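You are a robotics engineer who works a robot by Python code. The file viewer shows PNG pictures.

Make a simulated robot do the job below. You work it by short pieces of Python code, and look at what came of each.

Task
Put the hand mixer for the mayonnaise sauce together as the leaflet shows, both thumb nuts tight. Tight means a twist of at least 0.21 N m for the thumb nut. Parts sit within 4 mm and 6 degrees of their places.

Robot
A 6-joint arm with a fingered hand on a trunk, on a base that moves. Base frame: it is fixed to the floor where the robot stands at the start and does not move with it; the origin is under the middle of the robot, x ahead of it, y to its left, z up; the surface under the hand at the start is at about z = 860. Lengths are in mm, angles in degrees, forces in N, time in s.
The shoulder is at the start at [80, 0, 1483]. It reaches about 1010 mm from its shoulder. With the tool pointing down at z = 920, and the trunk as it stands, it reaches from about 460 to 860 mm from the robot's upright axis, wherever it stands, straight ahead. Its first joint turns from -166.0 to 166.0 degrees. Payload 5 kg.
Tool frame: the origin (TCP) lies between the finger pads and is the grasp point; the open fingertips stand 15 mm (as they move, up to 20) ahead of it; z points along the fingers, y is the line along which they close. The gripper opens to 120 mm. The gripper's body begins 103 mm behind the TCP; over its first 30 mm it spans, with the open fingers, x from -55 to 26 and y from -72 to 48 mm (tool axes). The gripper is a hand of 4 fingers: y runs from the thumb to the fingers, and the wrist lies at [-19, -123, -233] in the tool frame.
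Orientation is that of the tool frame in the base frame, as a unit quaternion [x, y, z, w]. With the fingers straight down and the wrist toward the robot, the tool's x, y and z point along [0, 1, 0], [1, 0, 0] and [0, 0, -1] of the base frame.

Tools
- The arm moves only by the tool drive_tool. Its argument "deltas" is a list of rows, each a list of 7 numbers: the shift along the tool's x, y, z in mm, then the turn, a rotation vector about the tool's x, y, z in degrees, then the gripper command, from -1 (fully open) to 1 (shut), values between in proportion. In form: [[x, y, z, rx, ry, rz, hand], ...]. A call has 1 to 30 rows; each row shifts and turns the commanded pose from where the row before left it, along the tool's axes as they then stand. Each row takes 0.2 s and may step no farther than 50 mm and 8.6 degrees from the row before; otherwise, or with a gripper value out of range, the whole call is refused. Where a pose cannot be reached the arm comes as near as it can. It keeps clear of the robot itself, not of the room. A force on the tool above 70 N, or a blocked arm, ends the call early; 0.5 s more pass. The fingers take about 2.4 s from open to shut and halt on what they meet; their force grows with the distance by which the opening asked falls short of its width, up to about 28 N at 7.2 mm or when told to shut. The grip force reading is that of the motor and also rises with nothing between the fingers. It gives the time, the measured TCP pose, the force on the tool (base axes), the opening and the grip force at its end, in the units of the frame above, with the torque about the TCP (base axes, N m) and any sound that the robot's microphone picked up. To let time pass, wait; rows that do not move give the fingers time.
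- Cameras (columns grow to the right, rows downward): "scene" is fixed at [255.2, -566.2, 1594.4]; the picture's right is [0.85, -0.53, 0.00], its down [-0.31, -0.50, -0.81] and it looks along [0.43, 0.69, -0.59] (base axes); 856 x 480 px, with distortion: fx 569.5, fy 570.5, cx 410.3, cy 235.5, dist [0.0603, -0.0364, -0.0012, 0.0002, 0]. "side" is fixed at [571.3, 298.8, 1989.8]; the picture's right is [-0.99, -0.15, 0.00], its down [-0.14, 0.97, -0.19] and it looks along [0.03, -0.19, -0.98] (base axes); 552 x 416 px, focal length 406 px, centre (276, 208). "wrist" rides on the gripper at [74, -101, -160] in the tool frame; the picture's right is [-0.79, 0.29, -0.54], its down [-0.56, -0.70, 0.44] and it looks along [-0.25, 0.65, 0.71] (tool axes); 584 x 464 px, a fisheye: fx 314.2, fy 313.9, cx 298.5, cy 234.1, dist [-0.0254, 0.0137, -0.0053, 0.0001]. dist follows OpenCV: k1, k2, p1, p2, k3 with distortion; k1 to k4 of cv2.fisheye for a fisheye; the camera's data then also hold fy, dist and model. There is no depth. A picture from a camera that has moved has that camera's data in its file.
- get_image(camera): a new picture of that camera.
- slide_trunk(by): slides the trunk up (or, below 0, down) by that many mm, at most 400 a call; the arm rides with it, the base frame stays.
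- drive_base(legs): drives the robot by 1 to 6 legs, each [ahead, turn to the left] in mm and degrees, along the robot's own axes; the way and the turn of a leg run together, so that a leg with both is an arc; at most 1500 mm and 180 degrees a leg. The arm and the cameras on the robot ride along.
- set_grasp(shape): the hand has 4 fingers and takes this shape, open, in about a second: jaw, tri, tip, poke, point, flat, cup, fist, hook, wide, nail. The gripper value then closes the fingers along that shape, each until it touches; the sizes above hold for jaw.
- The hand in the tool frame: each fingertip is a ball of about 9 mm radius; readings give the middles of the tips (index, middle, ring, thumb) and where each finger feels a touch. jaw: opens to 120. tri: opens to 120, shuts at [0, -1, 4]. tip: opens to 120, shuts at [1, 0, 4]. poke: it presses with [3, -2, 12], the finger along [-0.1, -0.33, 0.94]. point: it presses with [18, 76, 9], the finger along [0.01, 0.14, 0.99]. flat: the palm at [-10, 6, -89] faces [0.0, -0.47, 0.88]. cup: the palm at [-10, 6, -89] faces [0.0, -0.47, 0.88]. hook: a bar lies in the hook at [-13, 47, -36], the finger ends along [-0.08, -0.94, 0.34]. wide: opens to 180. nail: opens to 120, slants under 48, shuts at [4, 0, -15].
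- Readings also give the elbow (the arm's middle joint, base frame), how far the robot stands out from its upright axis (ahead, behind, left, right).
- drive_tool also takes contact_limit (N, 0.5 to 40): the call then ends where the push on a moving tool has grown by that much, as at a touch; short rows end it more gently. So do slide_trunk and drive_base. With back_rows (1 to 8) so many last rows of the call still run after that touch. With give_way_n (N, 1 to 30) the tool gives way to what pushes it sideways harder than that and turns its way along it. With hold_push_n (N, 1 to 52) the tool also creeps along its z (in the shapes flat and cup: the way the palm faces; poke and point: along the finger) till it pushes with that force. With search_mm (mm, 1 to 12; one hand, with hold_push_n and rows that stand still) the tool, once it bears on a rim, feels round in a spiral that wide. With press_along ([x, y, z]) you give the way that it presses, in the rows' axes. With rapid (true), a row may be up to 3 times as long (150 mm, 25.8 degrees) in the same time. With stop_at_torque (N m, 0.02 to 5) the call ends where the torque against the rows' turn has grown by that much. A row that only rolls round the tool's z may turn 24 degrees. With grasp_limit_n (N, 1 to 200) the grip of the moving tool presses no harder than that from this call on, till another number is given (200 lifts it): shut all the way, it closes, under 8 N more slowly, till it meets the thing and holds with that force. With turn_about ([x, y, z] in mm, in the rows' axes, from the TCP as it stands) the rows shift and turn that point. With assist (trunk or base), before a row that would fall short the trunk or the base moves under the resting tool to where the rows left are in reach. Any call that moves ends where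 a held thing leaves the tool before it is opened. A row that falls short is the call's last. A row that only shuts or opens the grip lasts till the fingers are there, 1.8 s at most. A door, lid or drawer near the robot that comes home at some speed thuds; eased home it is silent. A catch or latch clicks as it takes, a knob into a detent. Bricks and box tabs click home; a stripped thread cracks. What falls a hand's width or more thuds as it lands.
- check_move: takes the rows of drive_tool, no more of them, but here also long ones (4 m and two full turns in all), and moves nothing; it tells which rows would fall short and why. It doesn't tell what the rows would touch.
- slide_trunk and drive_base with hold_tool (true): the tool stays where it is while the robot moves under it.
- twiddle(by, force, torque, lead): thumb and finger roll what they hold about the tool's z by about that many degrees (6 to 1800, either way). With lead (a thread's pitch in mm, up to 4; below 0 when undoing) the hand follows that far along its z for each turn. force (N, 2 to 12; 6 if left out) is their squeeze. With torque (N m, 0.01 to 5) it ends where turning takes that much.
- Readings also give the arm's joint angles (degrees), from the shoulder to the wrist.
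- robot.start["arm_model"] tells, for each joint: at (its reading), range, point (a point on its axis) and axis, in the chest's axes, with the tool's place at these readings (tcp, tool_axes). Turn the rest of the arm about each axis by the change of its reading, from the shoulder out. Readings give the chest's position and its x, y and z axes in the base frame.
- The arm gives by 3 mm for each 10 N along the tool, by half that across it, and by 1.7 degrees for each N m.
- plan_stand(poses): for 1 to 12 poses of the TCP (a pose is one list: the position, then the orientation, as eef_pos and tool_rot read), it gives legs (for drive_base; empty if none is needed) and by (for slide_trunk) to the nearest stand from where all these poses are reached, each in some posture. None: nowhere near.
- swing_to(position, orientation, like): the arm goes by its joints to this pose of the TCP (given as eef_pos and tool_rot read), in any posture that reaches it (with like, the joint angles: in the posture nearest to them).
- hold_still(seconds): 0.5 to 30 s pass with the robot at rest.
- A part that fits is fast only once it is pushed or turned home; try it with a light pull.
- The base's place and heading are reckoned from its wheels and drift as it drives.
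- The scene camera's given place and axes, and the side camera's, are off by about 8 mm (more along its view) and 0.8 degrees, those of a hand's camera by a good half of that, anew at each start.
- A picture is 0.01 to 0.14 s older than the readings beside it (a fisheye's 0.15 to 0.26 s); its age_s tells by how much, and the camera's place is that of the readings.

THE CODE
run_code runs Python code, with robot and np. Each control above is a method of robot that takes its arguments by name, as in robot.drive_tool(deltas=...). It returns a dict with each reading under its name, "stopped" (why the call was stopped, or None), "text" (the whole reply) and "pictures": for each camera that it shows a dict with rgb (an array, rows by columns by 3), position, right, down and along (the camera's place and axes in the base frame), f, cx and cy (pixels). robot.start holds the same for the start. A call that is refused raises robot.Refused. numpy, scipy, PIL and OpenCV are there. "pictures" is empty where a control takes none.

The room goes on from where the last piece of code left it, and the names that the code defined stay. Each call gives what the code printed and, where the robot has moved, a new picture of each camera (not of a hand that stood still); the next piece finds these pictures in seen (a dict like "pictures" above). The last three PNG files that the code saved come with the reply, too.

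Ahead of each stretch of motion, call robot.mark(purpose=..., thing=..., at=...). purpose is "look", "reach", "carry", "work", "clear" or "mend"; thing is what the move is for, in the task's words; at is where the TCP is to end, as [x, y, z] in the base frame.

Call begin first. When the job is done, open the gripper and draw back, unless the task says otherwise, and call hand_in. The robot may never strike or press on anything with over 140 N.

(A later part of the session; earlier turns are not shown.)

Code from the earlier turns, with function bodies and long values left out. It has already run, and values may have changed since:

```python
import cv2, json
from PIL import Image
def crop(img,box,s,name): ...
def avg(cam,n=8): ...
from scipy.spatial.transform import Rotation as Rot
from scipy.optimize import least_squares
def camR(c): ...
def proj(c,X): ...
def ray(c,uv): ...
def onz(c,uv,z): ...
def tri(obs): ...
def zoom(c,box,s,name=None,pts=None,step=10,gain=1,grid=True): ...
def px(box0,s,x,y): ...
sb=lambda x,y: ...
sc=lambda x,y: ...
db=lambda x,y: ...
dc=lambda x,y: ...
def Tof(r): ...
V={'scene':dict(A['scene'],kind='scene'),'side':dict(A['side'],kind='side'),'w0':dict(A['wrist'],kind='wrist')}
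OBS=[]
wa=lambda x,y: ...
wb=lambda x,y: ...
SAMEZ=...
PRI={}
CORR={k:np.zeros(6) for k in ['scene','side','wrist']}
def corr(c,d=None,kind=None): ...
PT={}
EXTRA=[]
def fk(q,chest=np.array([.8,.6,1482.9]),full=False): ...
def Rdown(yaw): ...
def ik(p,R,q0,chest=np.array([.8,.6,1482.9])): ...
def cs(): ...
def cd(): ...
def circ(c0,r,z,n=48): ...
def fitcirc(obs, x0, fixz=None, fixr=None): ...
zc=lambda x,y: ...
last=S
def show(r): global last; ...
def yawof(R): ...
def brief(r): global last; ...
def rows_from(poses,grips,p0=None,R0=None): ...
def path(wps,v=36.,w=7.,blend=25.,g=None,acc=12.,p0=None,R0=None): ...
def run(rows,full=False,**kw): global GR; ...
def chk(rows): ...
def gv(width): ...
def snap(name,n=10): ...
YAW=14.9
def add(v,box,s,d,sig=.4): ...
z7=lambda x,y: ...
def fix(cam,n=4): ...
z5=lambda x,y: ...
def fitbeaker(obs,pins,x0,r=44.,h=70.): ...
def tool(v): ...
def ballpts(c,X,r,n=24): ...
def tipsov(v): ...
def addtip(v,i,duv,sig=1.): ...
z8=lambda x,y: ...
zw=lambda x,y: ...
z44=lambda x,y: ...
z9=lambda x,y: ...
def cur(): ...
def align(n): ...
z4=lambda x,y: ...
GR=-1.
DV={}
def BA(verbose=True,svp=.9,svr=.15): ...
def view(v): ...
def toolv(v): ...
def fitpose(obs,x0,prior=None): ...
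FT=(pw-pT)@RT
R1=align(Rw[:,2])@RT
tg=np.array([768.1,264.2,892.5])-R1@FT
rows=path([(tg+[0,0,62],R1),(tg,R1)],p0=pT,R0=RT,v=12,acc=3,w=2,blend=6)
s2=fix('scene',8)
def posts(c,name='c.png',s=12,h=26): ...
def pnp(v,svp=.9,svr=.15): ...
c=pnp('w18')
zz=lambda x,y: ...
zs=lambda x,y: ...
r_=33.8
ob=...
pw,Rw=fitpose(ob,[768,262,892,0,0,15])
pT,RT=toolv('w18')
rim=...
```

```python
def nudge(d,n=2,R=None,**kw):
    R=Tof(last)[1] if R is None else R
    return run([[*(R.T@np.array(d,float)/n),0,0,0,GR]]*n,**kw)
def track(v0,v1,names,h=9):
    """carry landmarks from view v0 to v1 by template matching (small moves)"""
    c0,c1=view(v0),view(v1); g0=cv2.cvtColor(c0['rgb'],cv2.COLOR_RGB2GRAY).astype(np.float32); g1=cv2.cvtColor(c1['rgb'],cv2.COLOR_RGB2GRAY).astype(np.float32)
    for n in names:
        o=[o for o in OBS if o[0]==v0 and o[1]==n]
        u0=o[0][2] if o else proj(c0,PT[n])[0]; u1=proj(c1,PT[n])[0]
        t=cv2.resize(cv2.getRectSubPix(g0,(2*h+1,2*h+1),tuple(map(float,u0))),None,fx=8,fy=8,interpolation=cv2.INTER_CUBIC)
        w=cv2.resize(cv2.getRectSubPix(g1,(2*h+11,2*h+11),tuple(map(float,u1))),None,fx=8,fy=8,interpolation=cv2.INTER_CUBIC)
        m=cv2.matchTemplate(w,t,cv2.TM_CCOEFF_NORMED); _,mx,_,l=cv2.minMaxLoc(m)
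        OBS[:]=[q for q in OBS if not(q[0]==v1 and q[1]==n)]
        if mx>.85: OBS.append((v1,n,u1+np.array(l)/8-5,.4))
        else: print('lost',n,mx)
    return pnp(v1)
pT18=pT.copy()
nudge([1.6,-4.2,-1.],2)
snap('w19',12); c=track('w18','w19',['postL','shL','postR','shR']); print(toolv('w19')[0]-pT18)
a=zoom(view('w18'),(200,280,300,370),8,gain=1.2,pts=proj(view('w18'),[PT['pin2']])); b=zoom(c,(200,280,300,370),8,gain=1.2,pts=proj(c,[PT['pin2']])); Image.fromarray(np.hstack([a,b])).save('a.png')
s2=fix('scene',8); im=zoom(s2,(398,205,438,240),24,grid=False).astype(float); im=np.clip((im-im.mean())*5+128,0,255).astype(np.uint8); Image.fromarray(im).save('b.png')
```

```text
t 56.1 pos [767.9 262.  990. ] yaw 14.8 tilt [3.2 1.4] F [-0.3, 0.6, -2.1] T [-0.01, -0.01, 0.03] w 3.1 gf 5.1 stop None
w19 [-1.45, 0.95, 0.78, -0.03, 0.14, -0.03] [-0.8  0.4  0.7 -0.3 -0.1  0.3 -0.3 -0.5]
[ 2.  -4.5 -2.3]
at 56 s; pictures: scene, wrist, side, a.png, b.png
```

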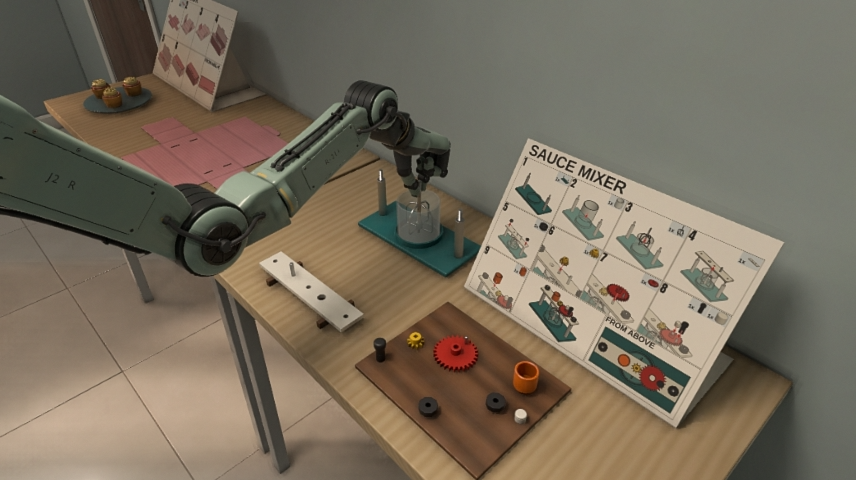

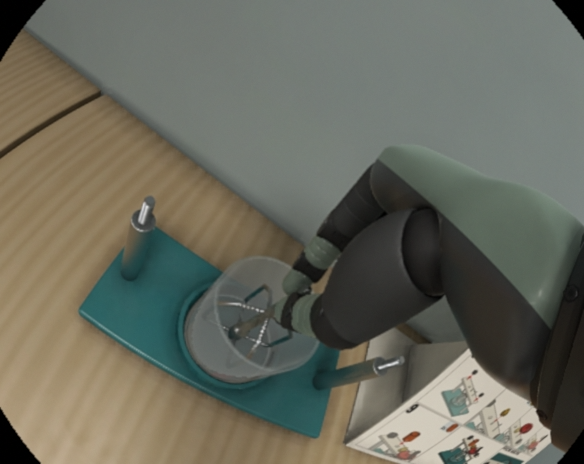

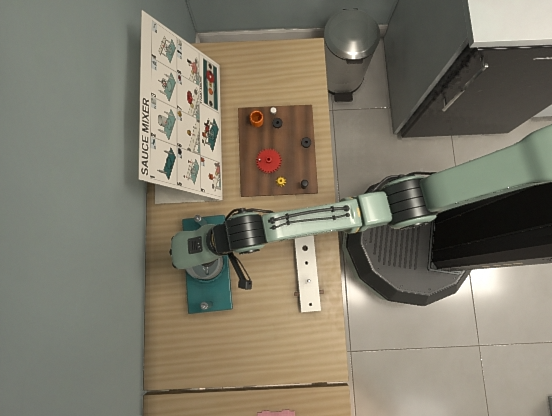

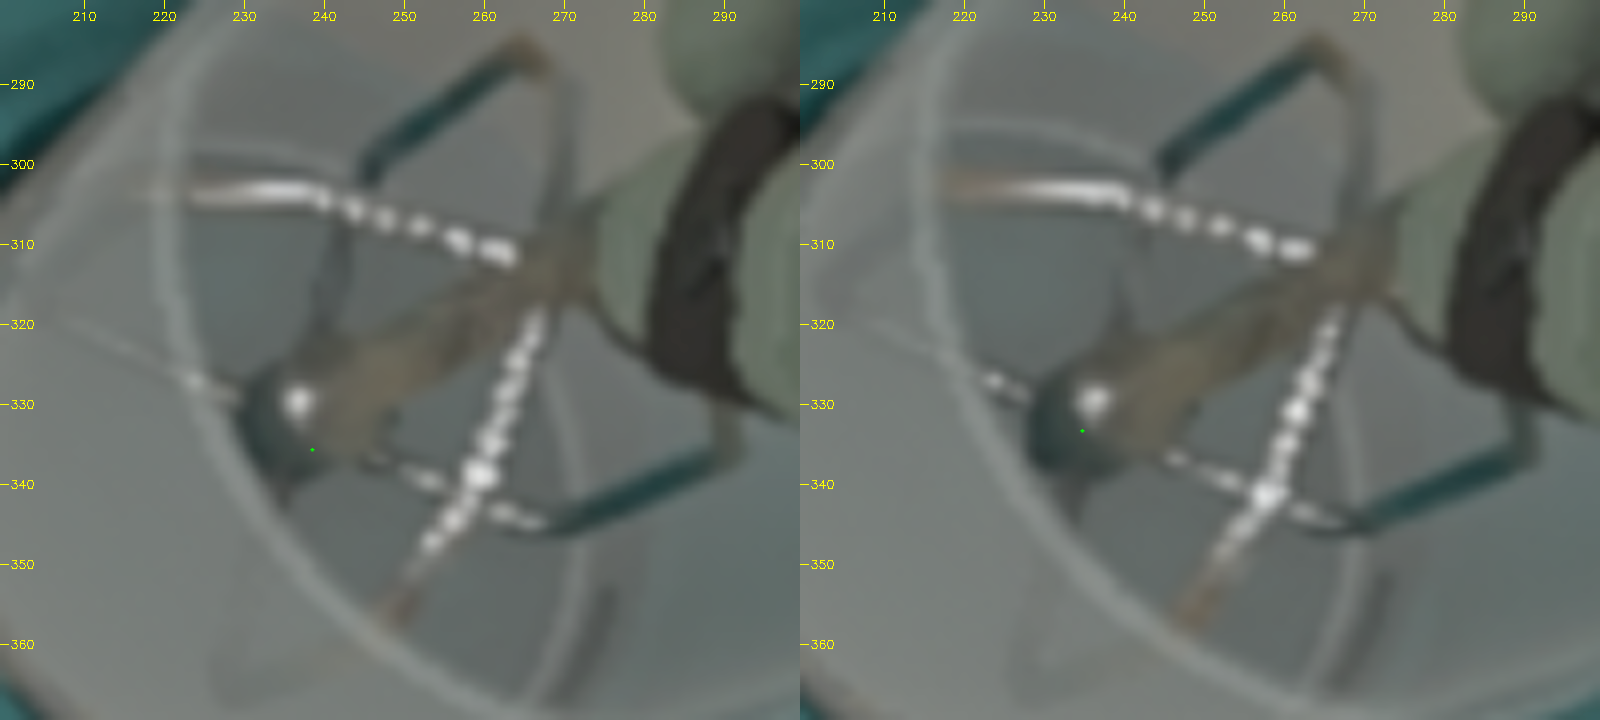

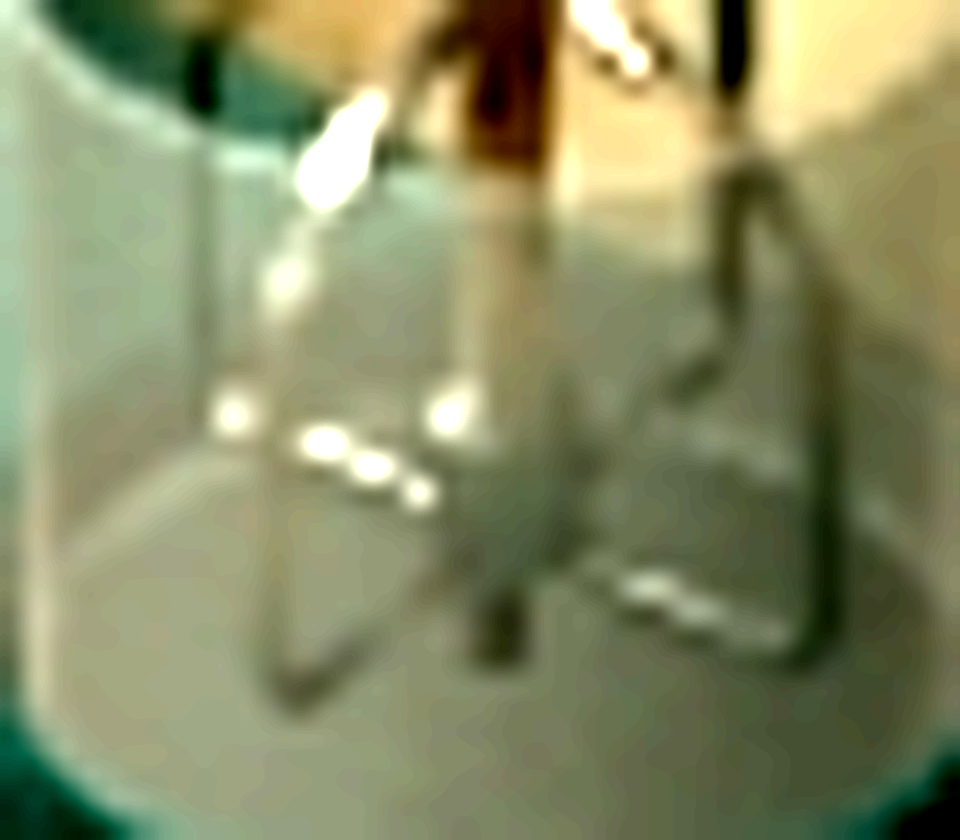

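```python
nudge([-.3,.3,-18],12,contact_limit=2,full=True)
snap('w20',12); c=view('w20'); print(toolv('w20')[0]-pT18)
zoom(c,(200,270,320,380),8,'a.png',gain=1.2,pts=proj(c,[PT['pin2']]))
def contrast(c,box,s,name,k=4):
    im=zoom(c,box,s,grid=False).astype(float); im=np.clip((im-im.mean())*k+128,0,255).astype(np.uint8); Image.fromarray(im).save(name)
s2=fix('scene',8); contrast(s2,(398,205,438,245),24,'b.png')
```

```text
clock: 58.7
eef_pos: [769.0, 262.8, 979.0]
tool_rot: [0.609, 0.793, 0.027, 0.015]
contact_force: [-0.2, -0.6, 0.1]
ft_torque: [-0.02, -0.01, 0.0]
gripper_width: 1.2
grip_force: 5.1
shape: tip
fingertips: [[2.9, 7.0, 5.4], [-10.4, -4.2, -67.5], [-33.2, -6.3, -76.4], [-0.3, -15.0, 4.0]]
touch: [[2.4, 0.2, 5.6], -, -, [1.0, -6.6, 4.7]]
joint angles: [-20.3, 33.8, 0.0, 68.9, -3.5, -62.4, 6.1]
elbow: [322.4, 89.2, 1164.3]
joints allow a turn about the tool's z of: [70.0, -70.0]
trunk travel left (down, up): [-762.0, 78.0]
robot x, y, heading: [0.1, 0.4, 0.1]
stands out: [818.0, 296.0, 338.0, 338.0]
chest position: [-0.2, -0.1, 1482.5]
chest axes: [[1.0, 0.0, 0.0001], [0.0, 1.0, -0.0001], [-0.0001, 0.0001, 1.0]]
stopped in row 10: the force on the tool changed by as much as was asked; the commanded pose now lies on the row's line, as far along as the tool got
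  yaw 14.94 z-axis [0.057, 0.025, -0.998]
[  3.4  -5.3 -13.4]
at 59 s; pictures: scene, wrist, side, a.png, b.png
```

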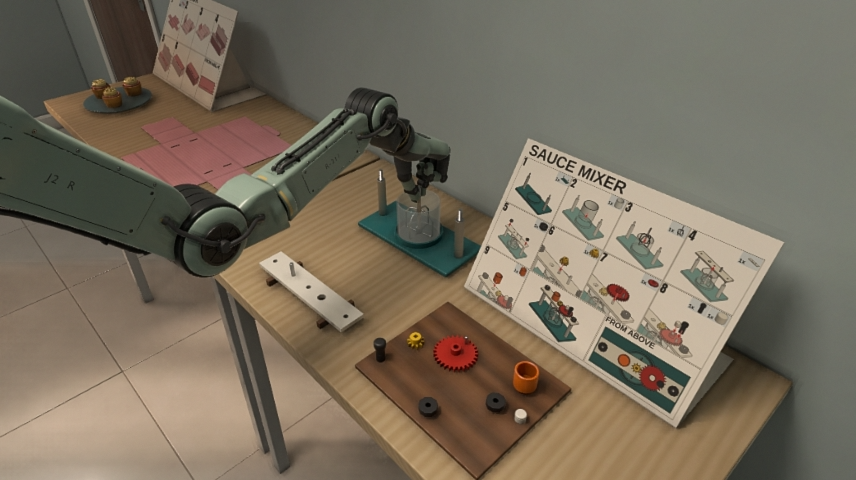

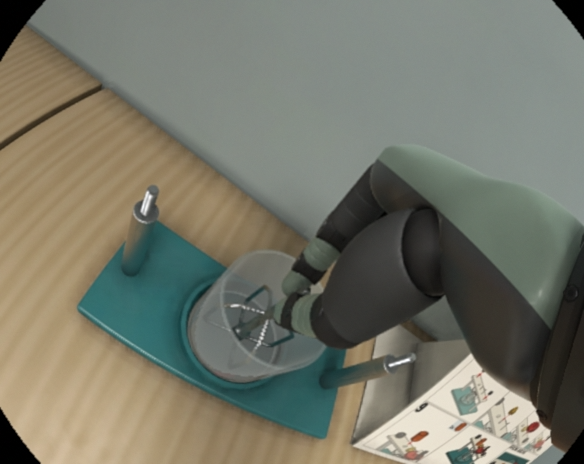

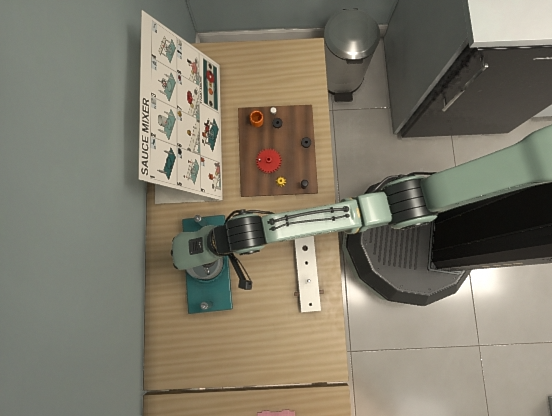

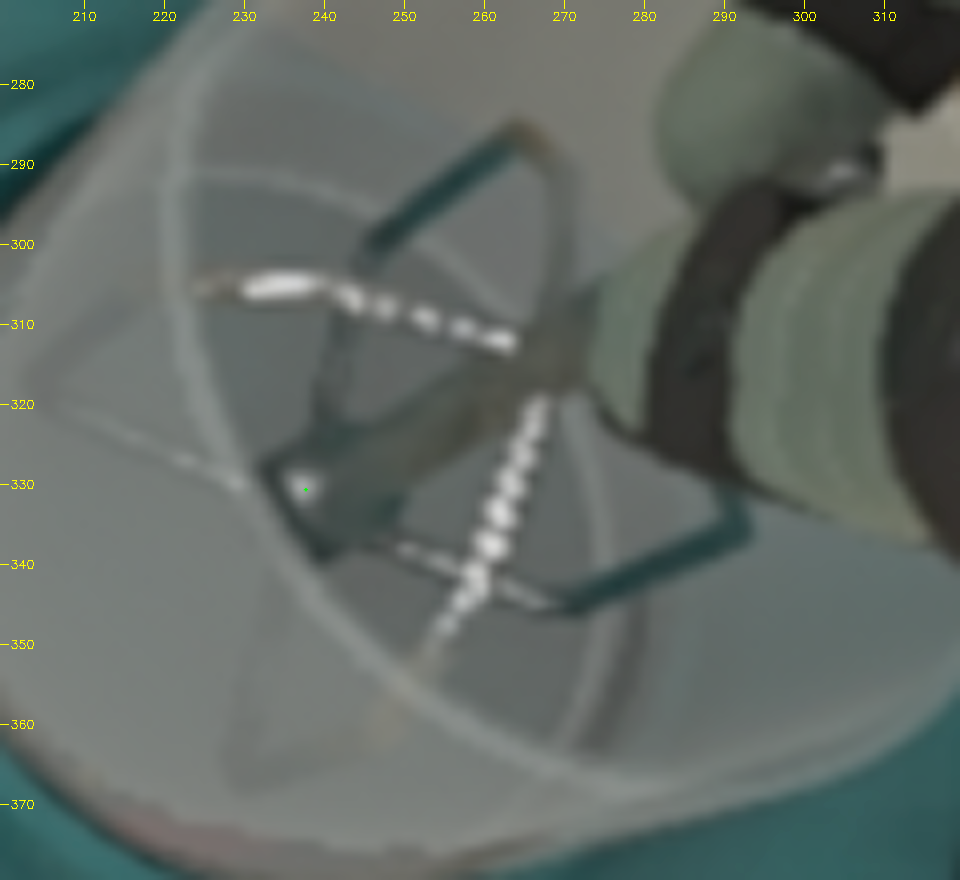

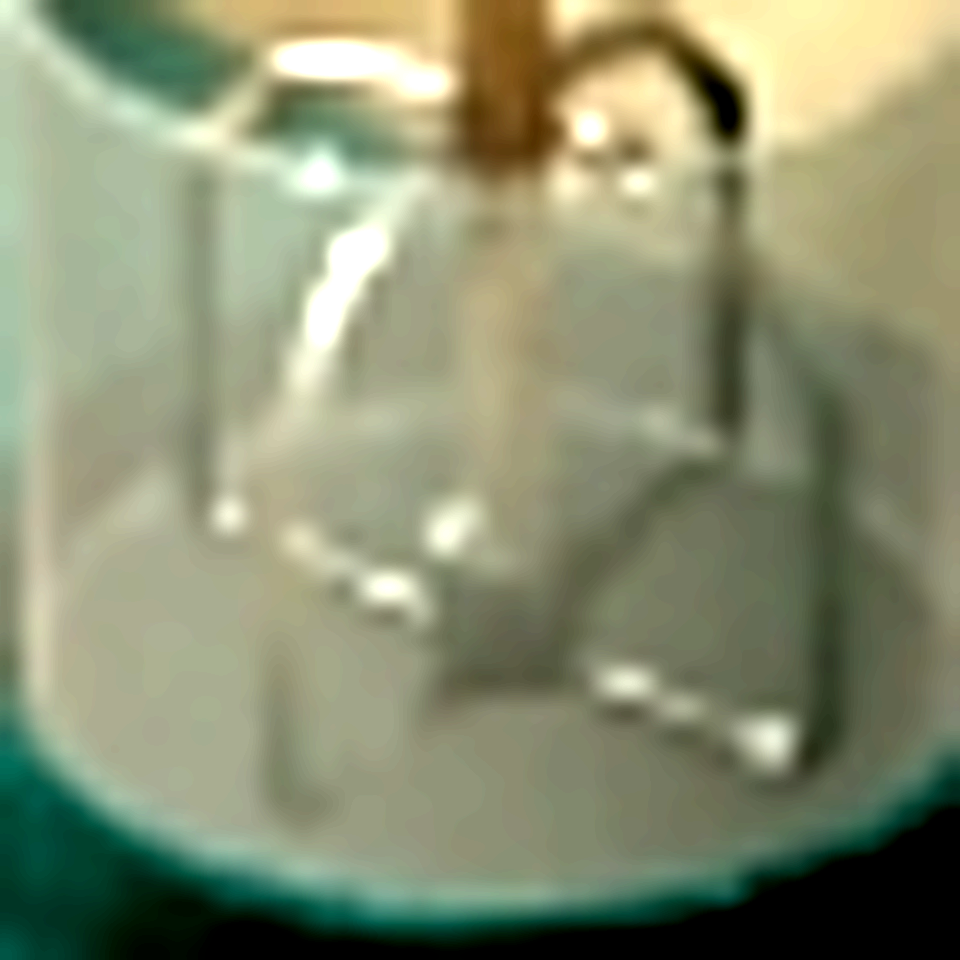

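```python
robot.mark(purpose='clear',thing='whisk',at=[760,262,1020])
run([[0,0,0,0,0,0,gv(30)]])
pT,RT=cur()
run(path([(pT+[0,0,30],YAW),([735,258,1025],YAW,gv(50))],p0=pT,R0=RT,v=24,acc=8,blend=10))
snap('w21',12); c=view('w21'); posts(c); zoom(c,(170,230,350,400),6,'a.png',gain=1.2)
s2=fix('scene',8); zoom(s2,(393,170,445,250),14,'b.png',gain=1.3,step=5)
```

```text
t 60.6 pos [768.  261.9 977.6] yaw 14.9 tilt [3.2 1.4] F [-0.7, 0.8, -0.3] T [0.01, -0.02, 0.01] w 30.1 gf 0.0 stop None
t 62.1 pos [ 735.8  254.9 1027.5] yaw 14.9 tilt [-0.4  0.3] F [0.0, 0.3, 0.2] T [-0.02, 0.0, 0.0] w 47.6 gf 0.2 stop None
postL box (np.int64(138), np.int64(178)) s 12
postR box (np.int64(341), np.int64(312)) s 12
at 62 s; pictures: scene, wrist, side, c.png, a.png, b.png
```

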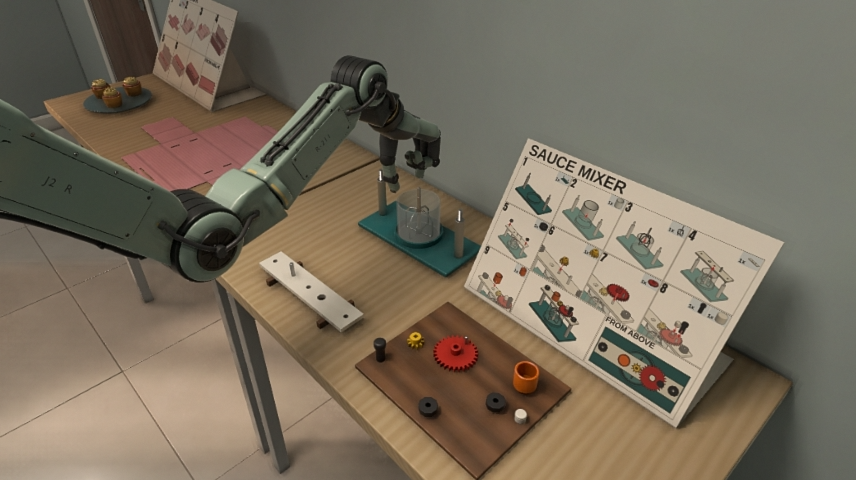

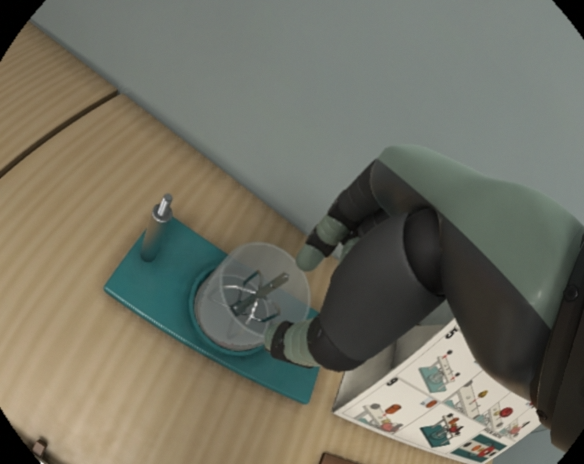

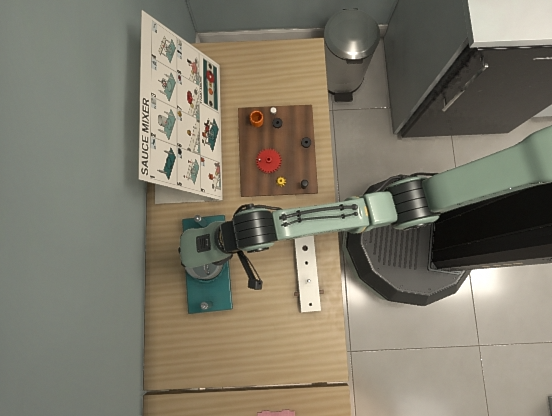

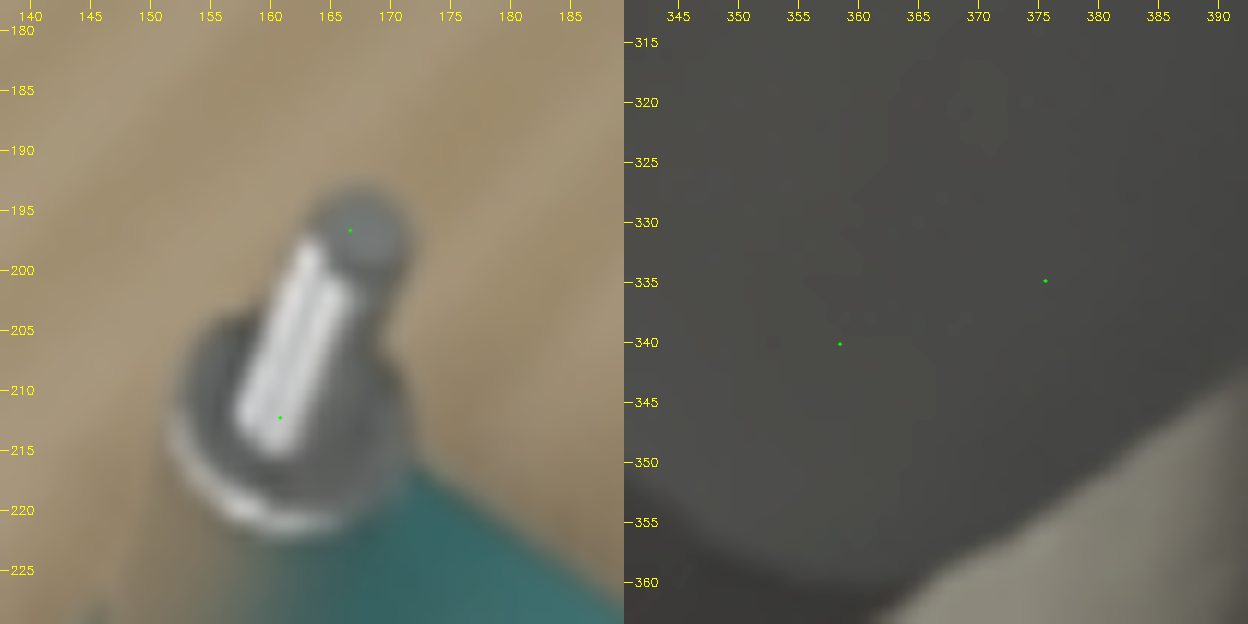

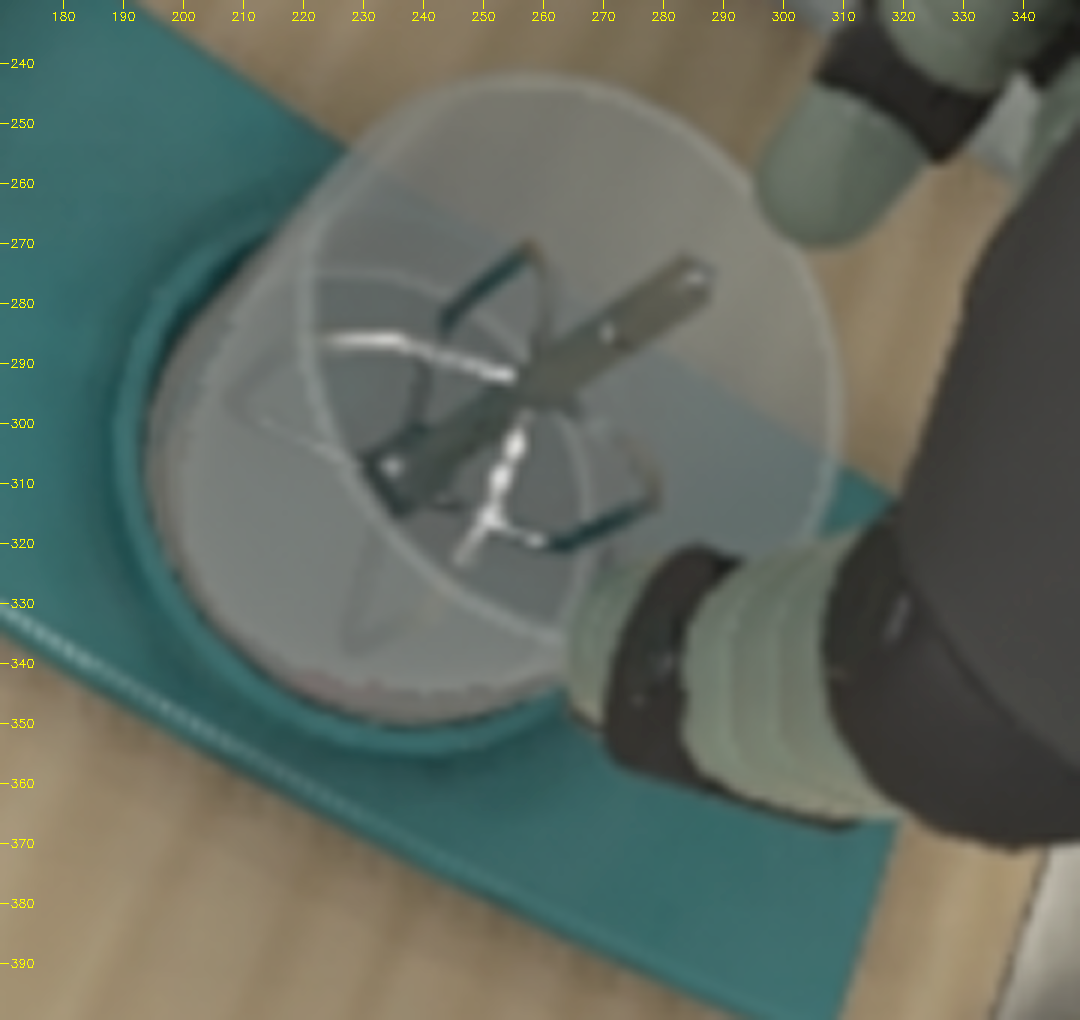

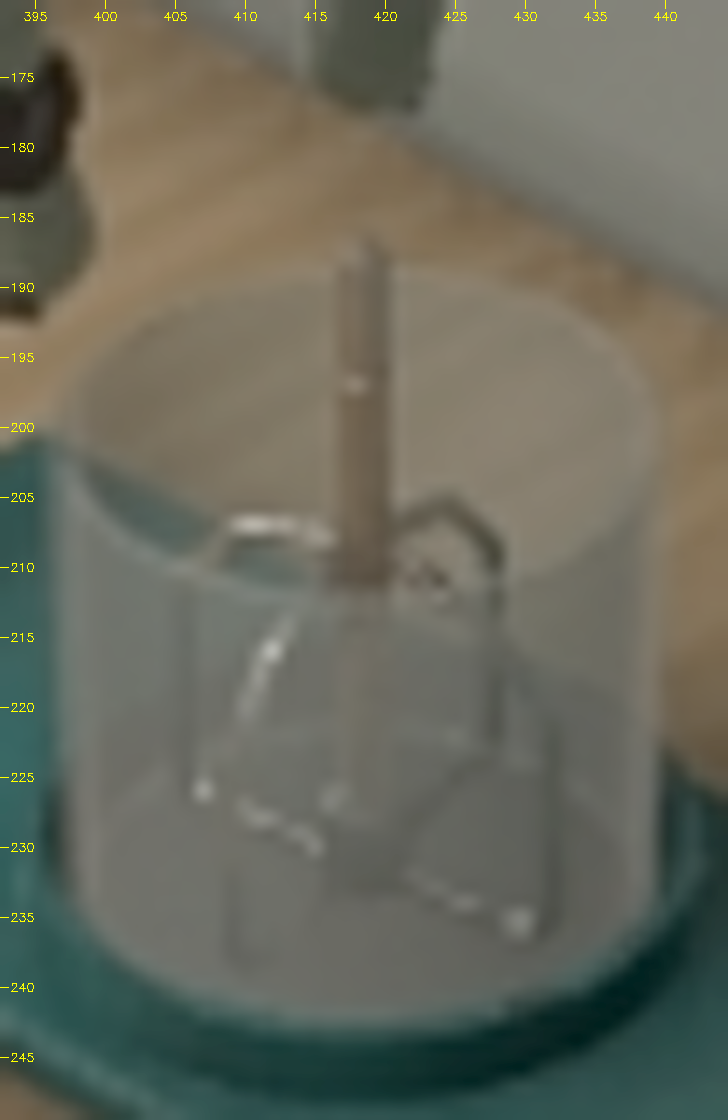

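```python
add('w21',(138,178),12,dict(postL=(362,230),shL=(290,415)),.35); c=pnp('w21')
zz=lambda x,y:px((170,230),6,x,y); zs=lambda x,y:px((393,170),14,x,y)
ob=[(c,(0,r_,1.5),zz(229,405),.8),(c,(0,-r_,1.5),zz(556,545),.7),(c,(-r_,0,1.5),zz(350,648),.7),(c,(r_,0,1.5),zz(446,318),.7),(c,(0,0,108),zz(699,275),.6),(cs(),(0,0,108),zs(362,247),.4)]
pw,Rw=fitpose(ob,[768,264,876,0,0,22]); WTOP=pw+108*Rw[:,2]; print(WTOP,(PT['shL']+PT['shR'])/2)
rim=[zz(*p) for p in [(308,300),(330,430),(420,570),(520,630),(815,520),(838,420),(800,260),(680,115),(540,80),(420,110)]]
print(fitcirc([(c,rim),(cs(),[zs(*p) for p in [(58,430),(180,560),(360,592),(560,555),(660,430),(560,300),(420,268)]])],[768,264,951,44]))
BY=np.degrees(np.arctan2(*(PT['hL']-PT['hR'])[1::-1]))-90; PY=np.degrees(np.arctan2(*(PT['shL']-PT['shR'])[1::-1]))-90; print(BY,PY)
robot.mark(purpose='reach',thing='bridge',at=[500,224.5,880])
brief(robot.set_grasp(shape='tri')); GR=-1.
pT,RT=cur()
rows=path([([600,238,1005],BY,gv(100)),([500,224.8,950],BY,gv(80)),([500,224.8,915],BY,gv(76))],p0=pT,R0=RT,blend=25); chk(rows); run(rows,full=True)
snap('w22',12); c=view('w22'); zoom(c,(120,180,480,440),4,'a.png',pts=proj(c,[PT[k] for k in ['hL','hM','hB','hR','axle']]),step=20); print(toolv('w22')[0])
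```

```text
w21 [0.52, -0.11, -0.71, 0.01, 0.06, 0.01] [-0.2 -0.2  0.1  0.3]
pose [768.2 263.1 878.7   0.    0.4  23.6] sd [0.6 0.4 0.9 0.3 0.4 0.7] res [-0.4 -0.5  1.1  0.1 -0.4  0.3 -0.4 -0.1  0.  -0.   0.1  0.2]
[768.9 263.1 986.7] [768.8 265.5 958.8]
(array([767.8, 263.1, 957.1,  43.8]), array([-0. ,  0. ,  1. ,  0.8, -0.5, -0.8, -0.9,  1.2, -0.7, -0.8, -0.2, -0.7, -0.5,  0.9,  0.3,  1.2, -0.2]))
13.309489418856387 14.638500905920012
t 63.0 pos [ 735.9  254.9 1027.2] yaw 14.8 tilt [-0.5  0.3] F [-0.1, -0.3, 0.0] T [-0.02, -0.01, 0.03] w 110.5 gf 0.2 stop None
every row is in reach
fingertips at the last pose, as now bent (base frame): [[563.0, 252.0, 909.0], [570.0, 231.0, 909.0], [499.0, 192.0, 979.0], [432.0, 210.0, 912.0]]
clock: 67.5
eef_pos: [501.1, 225.7, 915.1]
tool_rot: [0.621, 0.783, 0.001, 0.003]
contact_force: [0.2, 0.6, -0.2]
ft_torque: [-0.04, 0.02, -0.01]
gripper_width: 73.7
grip_force: 0.0
shape: tri
fingertips: [[10.6, 45.4, 5.0], [-10.7, 46.3, 5.3], [-33.3, -7.6, -66.5], [0.0, -46.5, 3.8]]
joint angles: [-30.3, -2.8, 0.0, 111.4, -10.8, -72.9, 17.0]
elbow: [95.7, 9.2, 1076.3]
joints allow a turn about the tool's z of: [80.0, -120.0]
trunk travel left (down, up): [-762.0, 78.0]
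robot x, y, heading: [0.1, 0.4, 0.1]
stands out: [588.0, 296.0, 338.0, 338.0]
chest position: [-0.2, -0.3, 1482.5]
chest axes: [[1.0, 0.0, 0.0001], [0.0, 1.0, 0.0], [-0.0001, 0.0, 1.0]]
  yaw 13.16 z-axis [0.006, -0.002, -1.0]
[500.9 225.8 914.3]
at 67 s; pictures: scene, wrist, side, a.png
```

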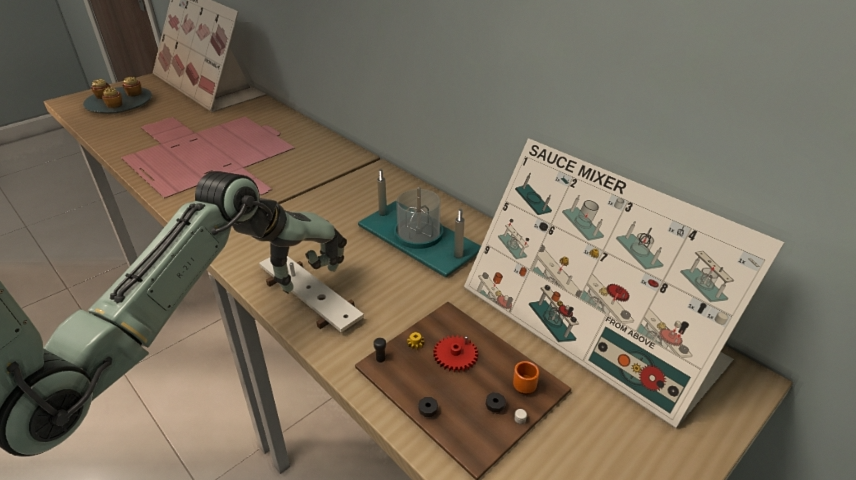

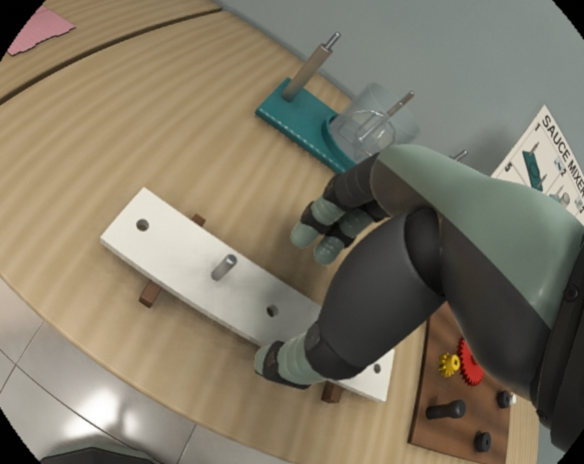

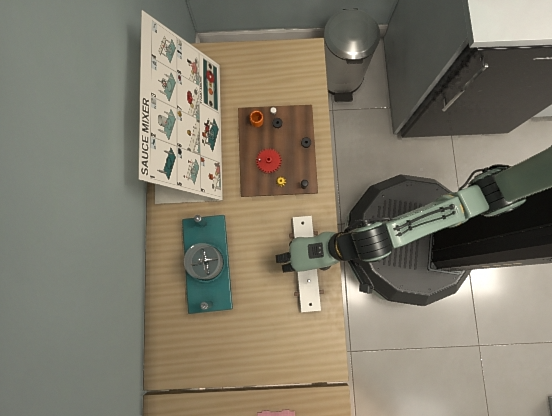

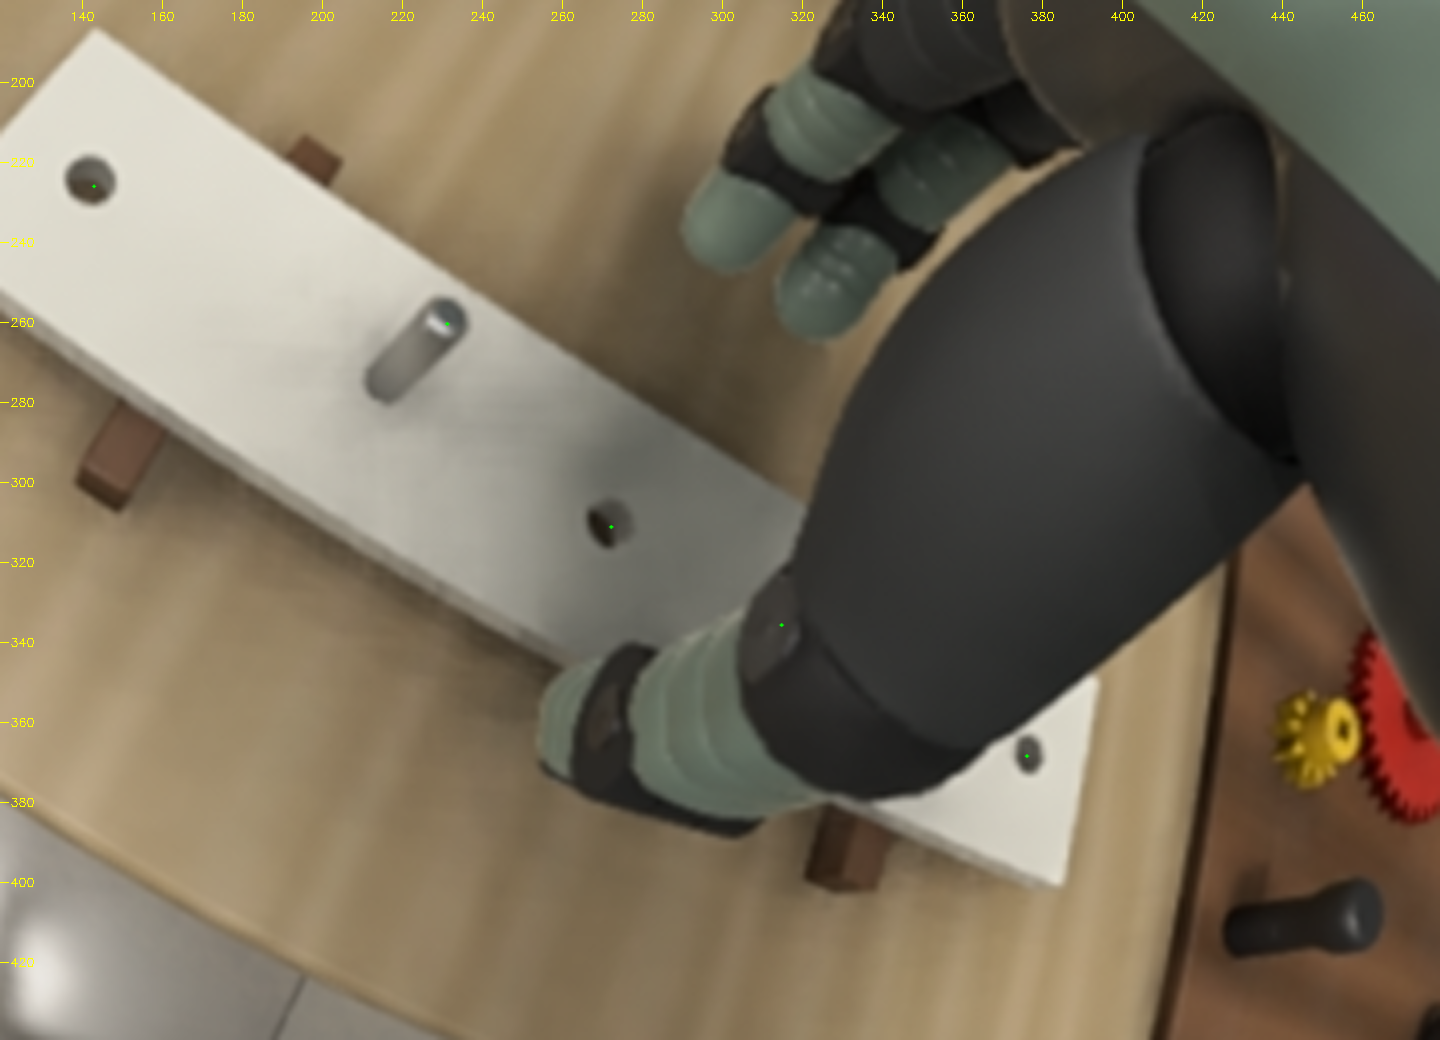

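```python
zoom(c,(305,20,480,170),8,'a.png',pts=proj(c,[PT[k] for k in ['postL','shL','postR']]+[WTOP]))
zoom(c,(400,330,530,464),9,'b.png',gain=1.3,pts=proj(c,[PT[k] for k in ['pinion','knob','nutA','nutB','cap','tNL']]))
add('w22',(120,180),4,dict(hL=(90.5,180),hM=(611,522.5),hR=(1029,754),axle=(448,316,.5)),.3)
BA(['hL','hM','hR','axle','shL','shR'])
c2=view('w2'); k=lambda x,y:px((335,340),8,x,y); top=onz(c2,k(155,438),PT['hL'][2]); print('corner',top)
for z in [870,871,872,873]: print(z,proj(c2,[top[0],top[1],z]),k(105,447))
top=onz(c2,k(345,688),PT['hL'][2]-7); print(top)
for z in [856,858,860,862]: print(z,proj(c2,[top[0],top[1],z]),k(263,680))
c=view('w22'); k=lambda x,y:px((120,180),4,x,y)
E=[onz(c,k(*p),PT['hL'][2]) for p in [(96,28),(1062,886),(1100,680)]]; print([((e-PT['hM'])@Rdown(BY)) for e in E])
```

```text
wrist [1.19, 3.2, 1.39, -0.12, 0.12, -0.02]
axle [489.2 271.3 907.6] [1.2 0.8 1.5]
hL [474.6 331.6 879. ] [1.1 0.7 1.4]
hM [499.8 224.5 879. ] [1.1 0.8 1.4]
hR [525.  117.5 879. ] [1.2 0.9 1.5]
shL [741.3 371.6 958.9] [1.2 0.6 1.3]
shR [796.7 158.7 958.9] [1.3 0.8 1.3]
scene rms 0.17 [0] [('ring', [-0.8, -0.1])]
side rms 0.38 [0] [('postL', [-1.1, 0.1]), ('postR', [-1.0, -0.7])]
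corner [445.5 342.8 879. ]
870 [[346.5 395. ]] [347.6 395.4]
871 [[347.3 395. ]] [347.6 395.4]
872 [[348.1 394.9]] [347.6 395.4]
873 [[348.9 394.8]] [347.6 395.4]
[440.2 298.6 872. ]
856 [[364.9 425.8]] [367.4 424.5]
858 [[366.4 425.8]] [367.4 424.5]
860 [[368.  425.7]] [367.4 424.5]
862 [[369.6 425.7]] [367.4 424.5]
[array([127.8,  26. ,   0. ]), array([-128.2,  -26.1,    0. ]), array([-128.7,   26.1,    0. ])]
at 67 s; pictures: a.png, b.png
```

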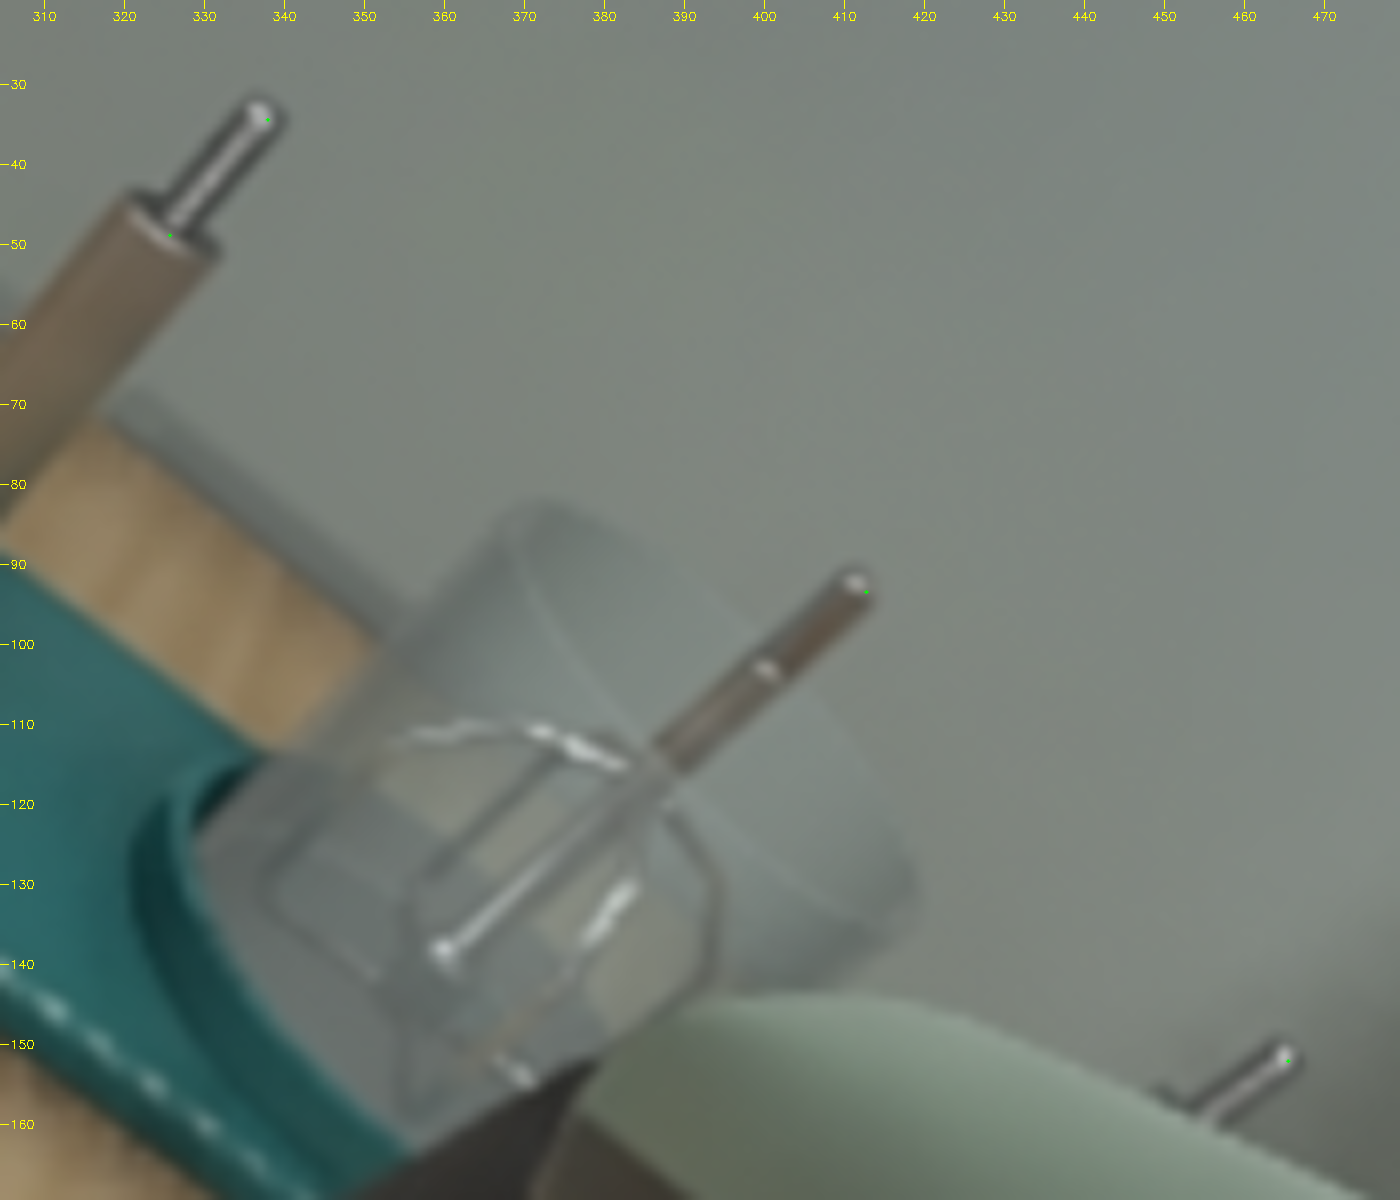

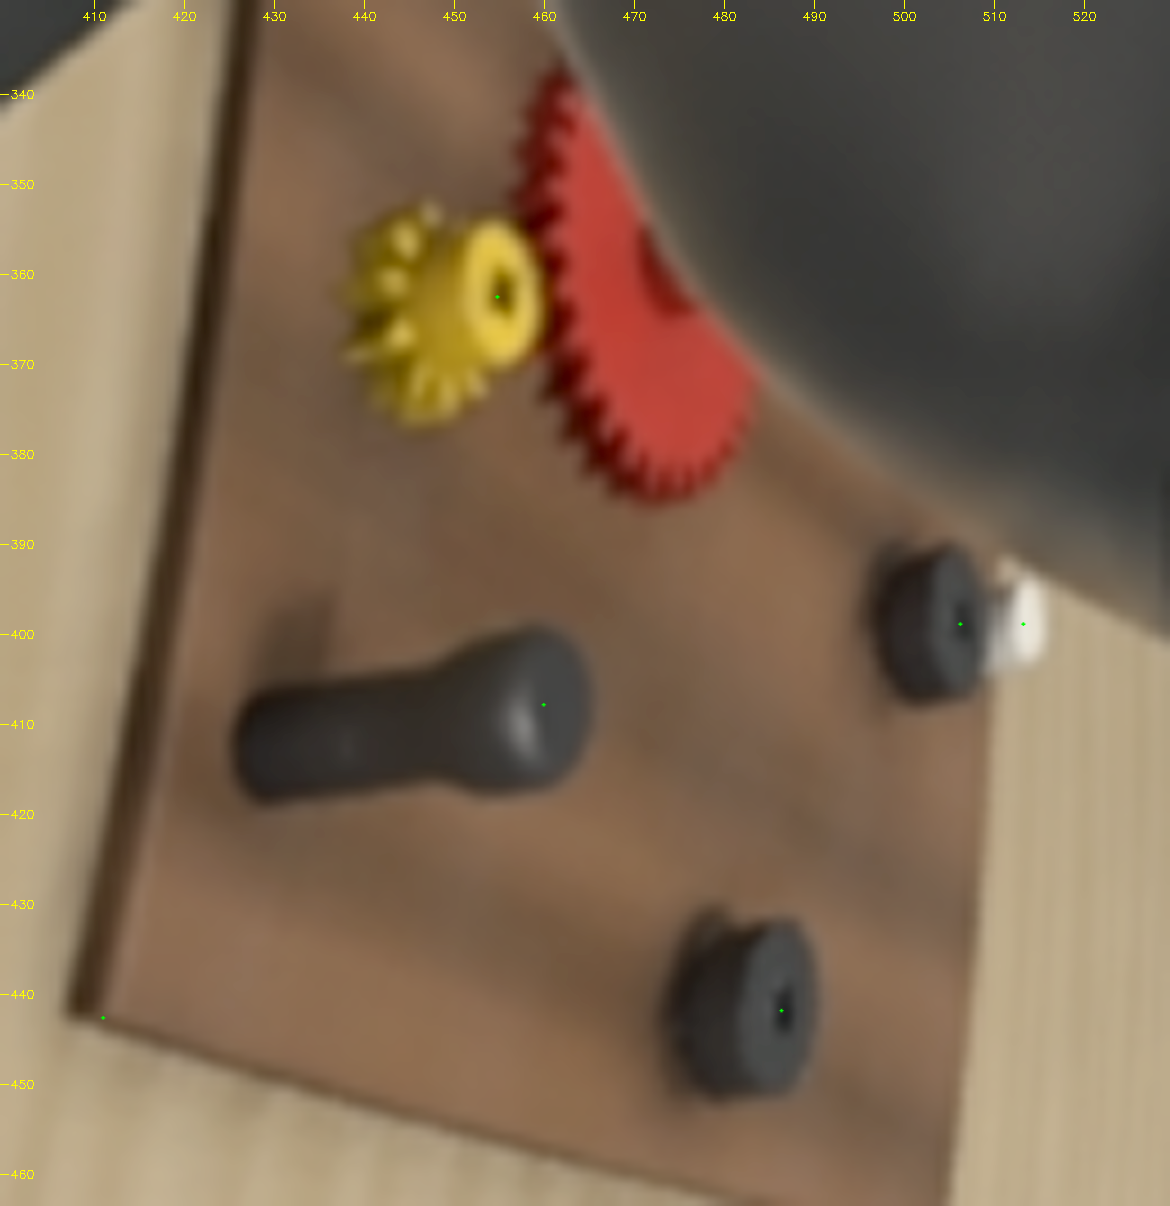

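```python
add('w22',(305,20),8,dict(postL=(268,106,.6),shL=(170,226,.6),postR=(1291,1051,.6),wtop=(861,580,.6)))
add('w21',(170,230),6,dict(wtop=(699,275,.6))); add('scene',(393,170),14,dict(wtop=(362,247)))
add('w22',(400,330),9,dict(pinion=(503,292),knob=(548,703,.8),nutA=(786,1010),nutB=(964,622),cap=(1028,620),tNL=(102,1019,.6)),.4)
BA(['hL','hM','hR','shL','shR','wtop','nutA','nutB','pinion'])
pT,RT=toolv('w22'); tg=PT['hM']+[0,0,2.3]+Rdown(BY)@np.array([1.,0,0]); print(tg)
run(path([(tg,BY,gv(64))],p0=pT,R0=RT,v=12,acc=5))
print(cur()[0])
snap('w23',8); c=view('w23'); zoom(c,(120,180,480,440),4,'a.png',pts=np.vstack([proj(c,[PT[k] for k in ['hL','hM','hB','hR','axle']])]),step=20); print(toolv('w23')[0])
```

```text
wrist [1.22, 3.09, 1.4, -0.09, 0.12, -0.02]
hL [474.5 331.5 879. ] [1.1 0.7 1.4]
hM [499.7 224.5 879. ] [1.1 0.8 1.4]
hR [524.8 117.4 879. ] [1.2 0.9 1.4]
nutA [ 546.5 -117.8  880.5] [1.5 1.4 1.6]
nutB [ 637.3 -164.6  880.5] [1.6 1.4 1.6]
pinion [602.4   7.4 882.7] [1.4 1.1 1.5]
shL [741.3 371.6 958.9] [1.2 0.6 1.3]
shR [796.7 158.7 958.9] [1.3 0.8 1.3]
wtop [769.2 263.2 986.5] [1.4 0.8 1.5]
scene rms 0.18 [0] [('ring', [-0.8, -0.1])]
side rms 0.38 [0] [('postL', [-1.1, 0.1]), ('postR', [-1.0, -0.7])]
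[499.5 225.4 881.3]
t 69.0 pos [497.7 226.  882.3] yaw 13.6 tilt [0.3 0. ] F [-0.8, -0.2, 0.2] T [0.02, 0.01, 0.0] w 64.8 gf 0.1 stop None
[497.5 226.3 881.9]
[497.6 226.1 882.1]
at 69 s; pictures: scene, wrist, side, a.png
```

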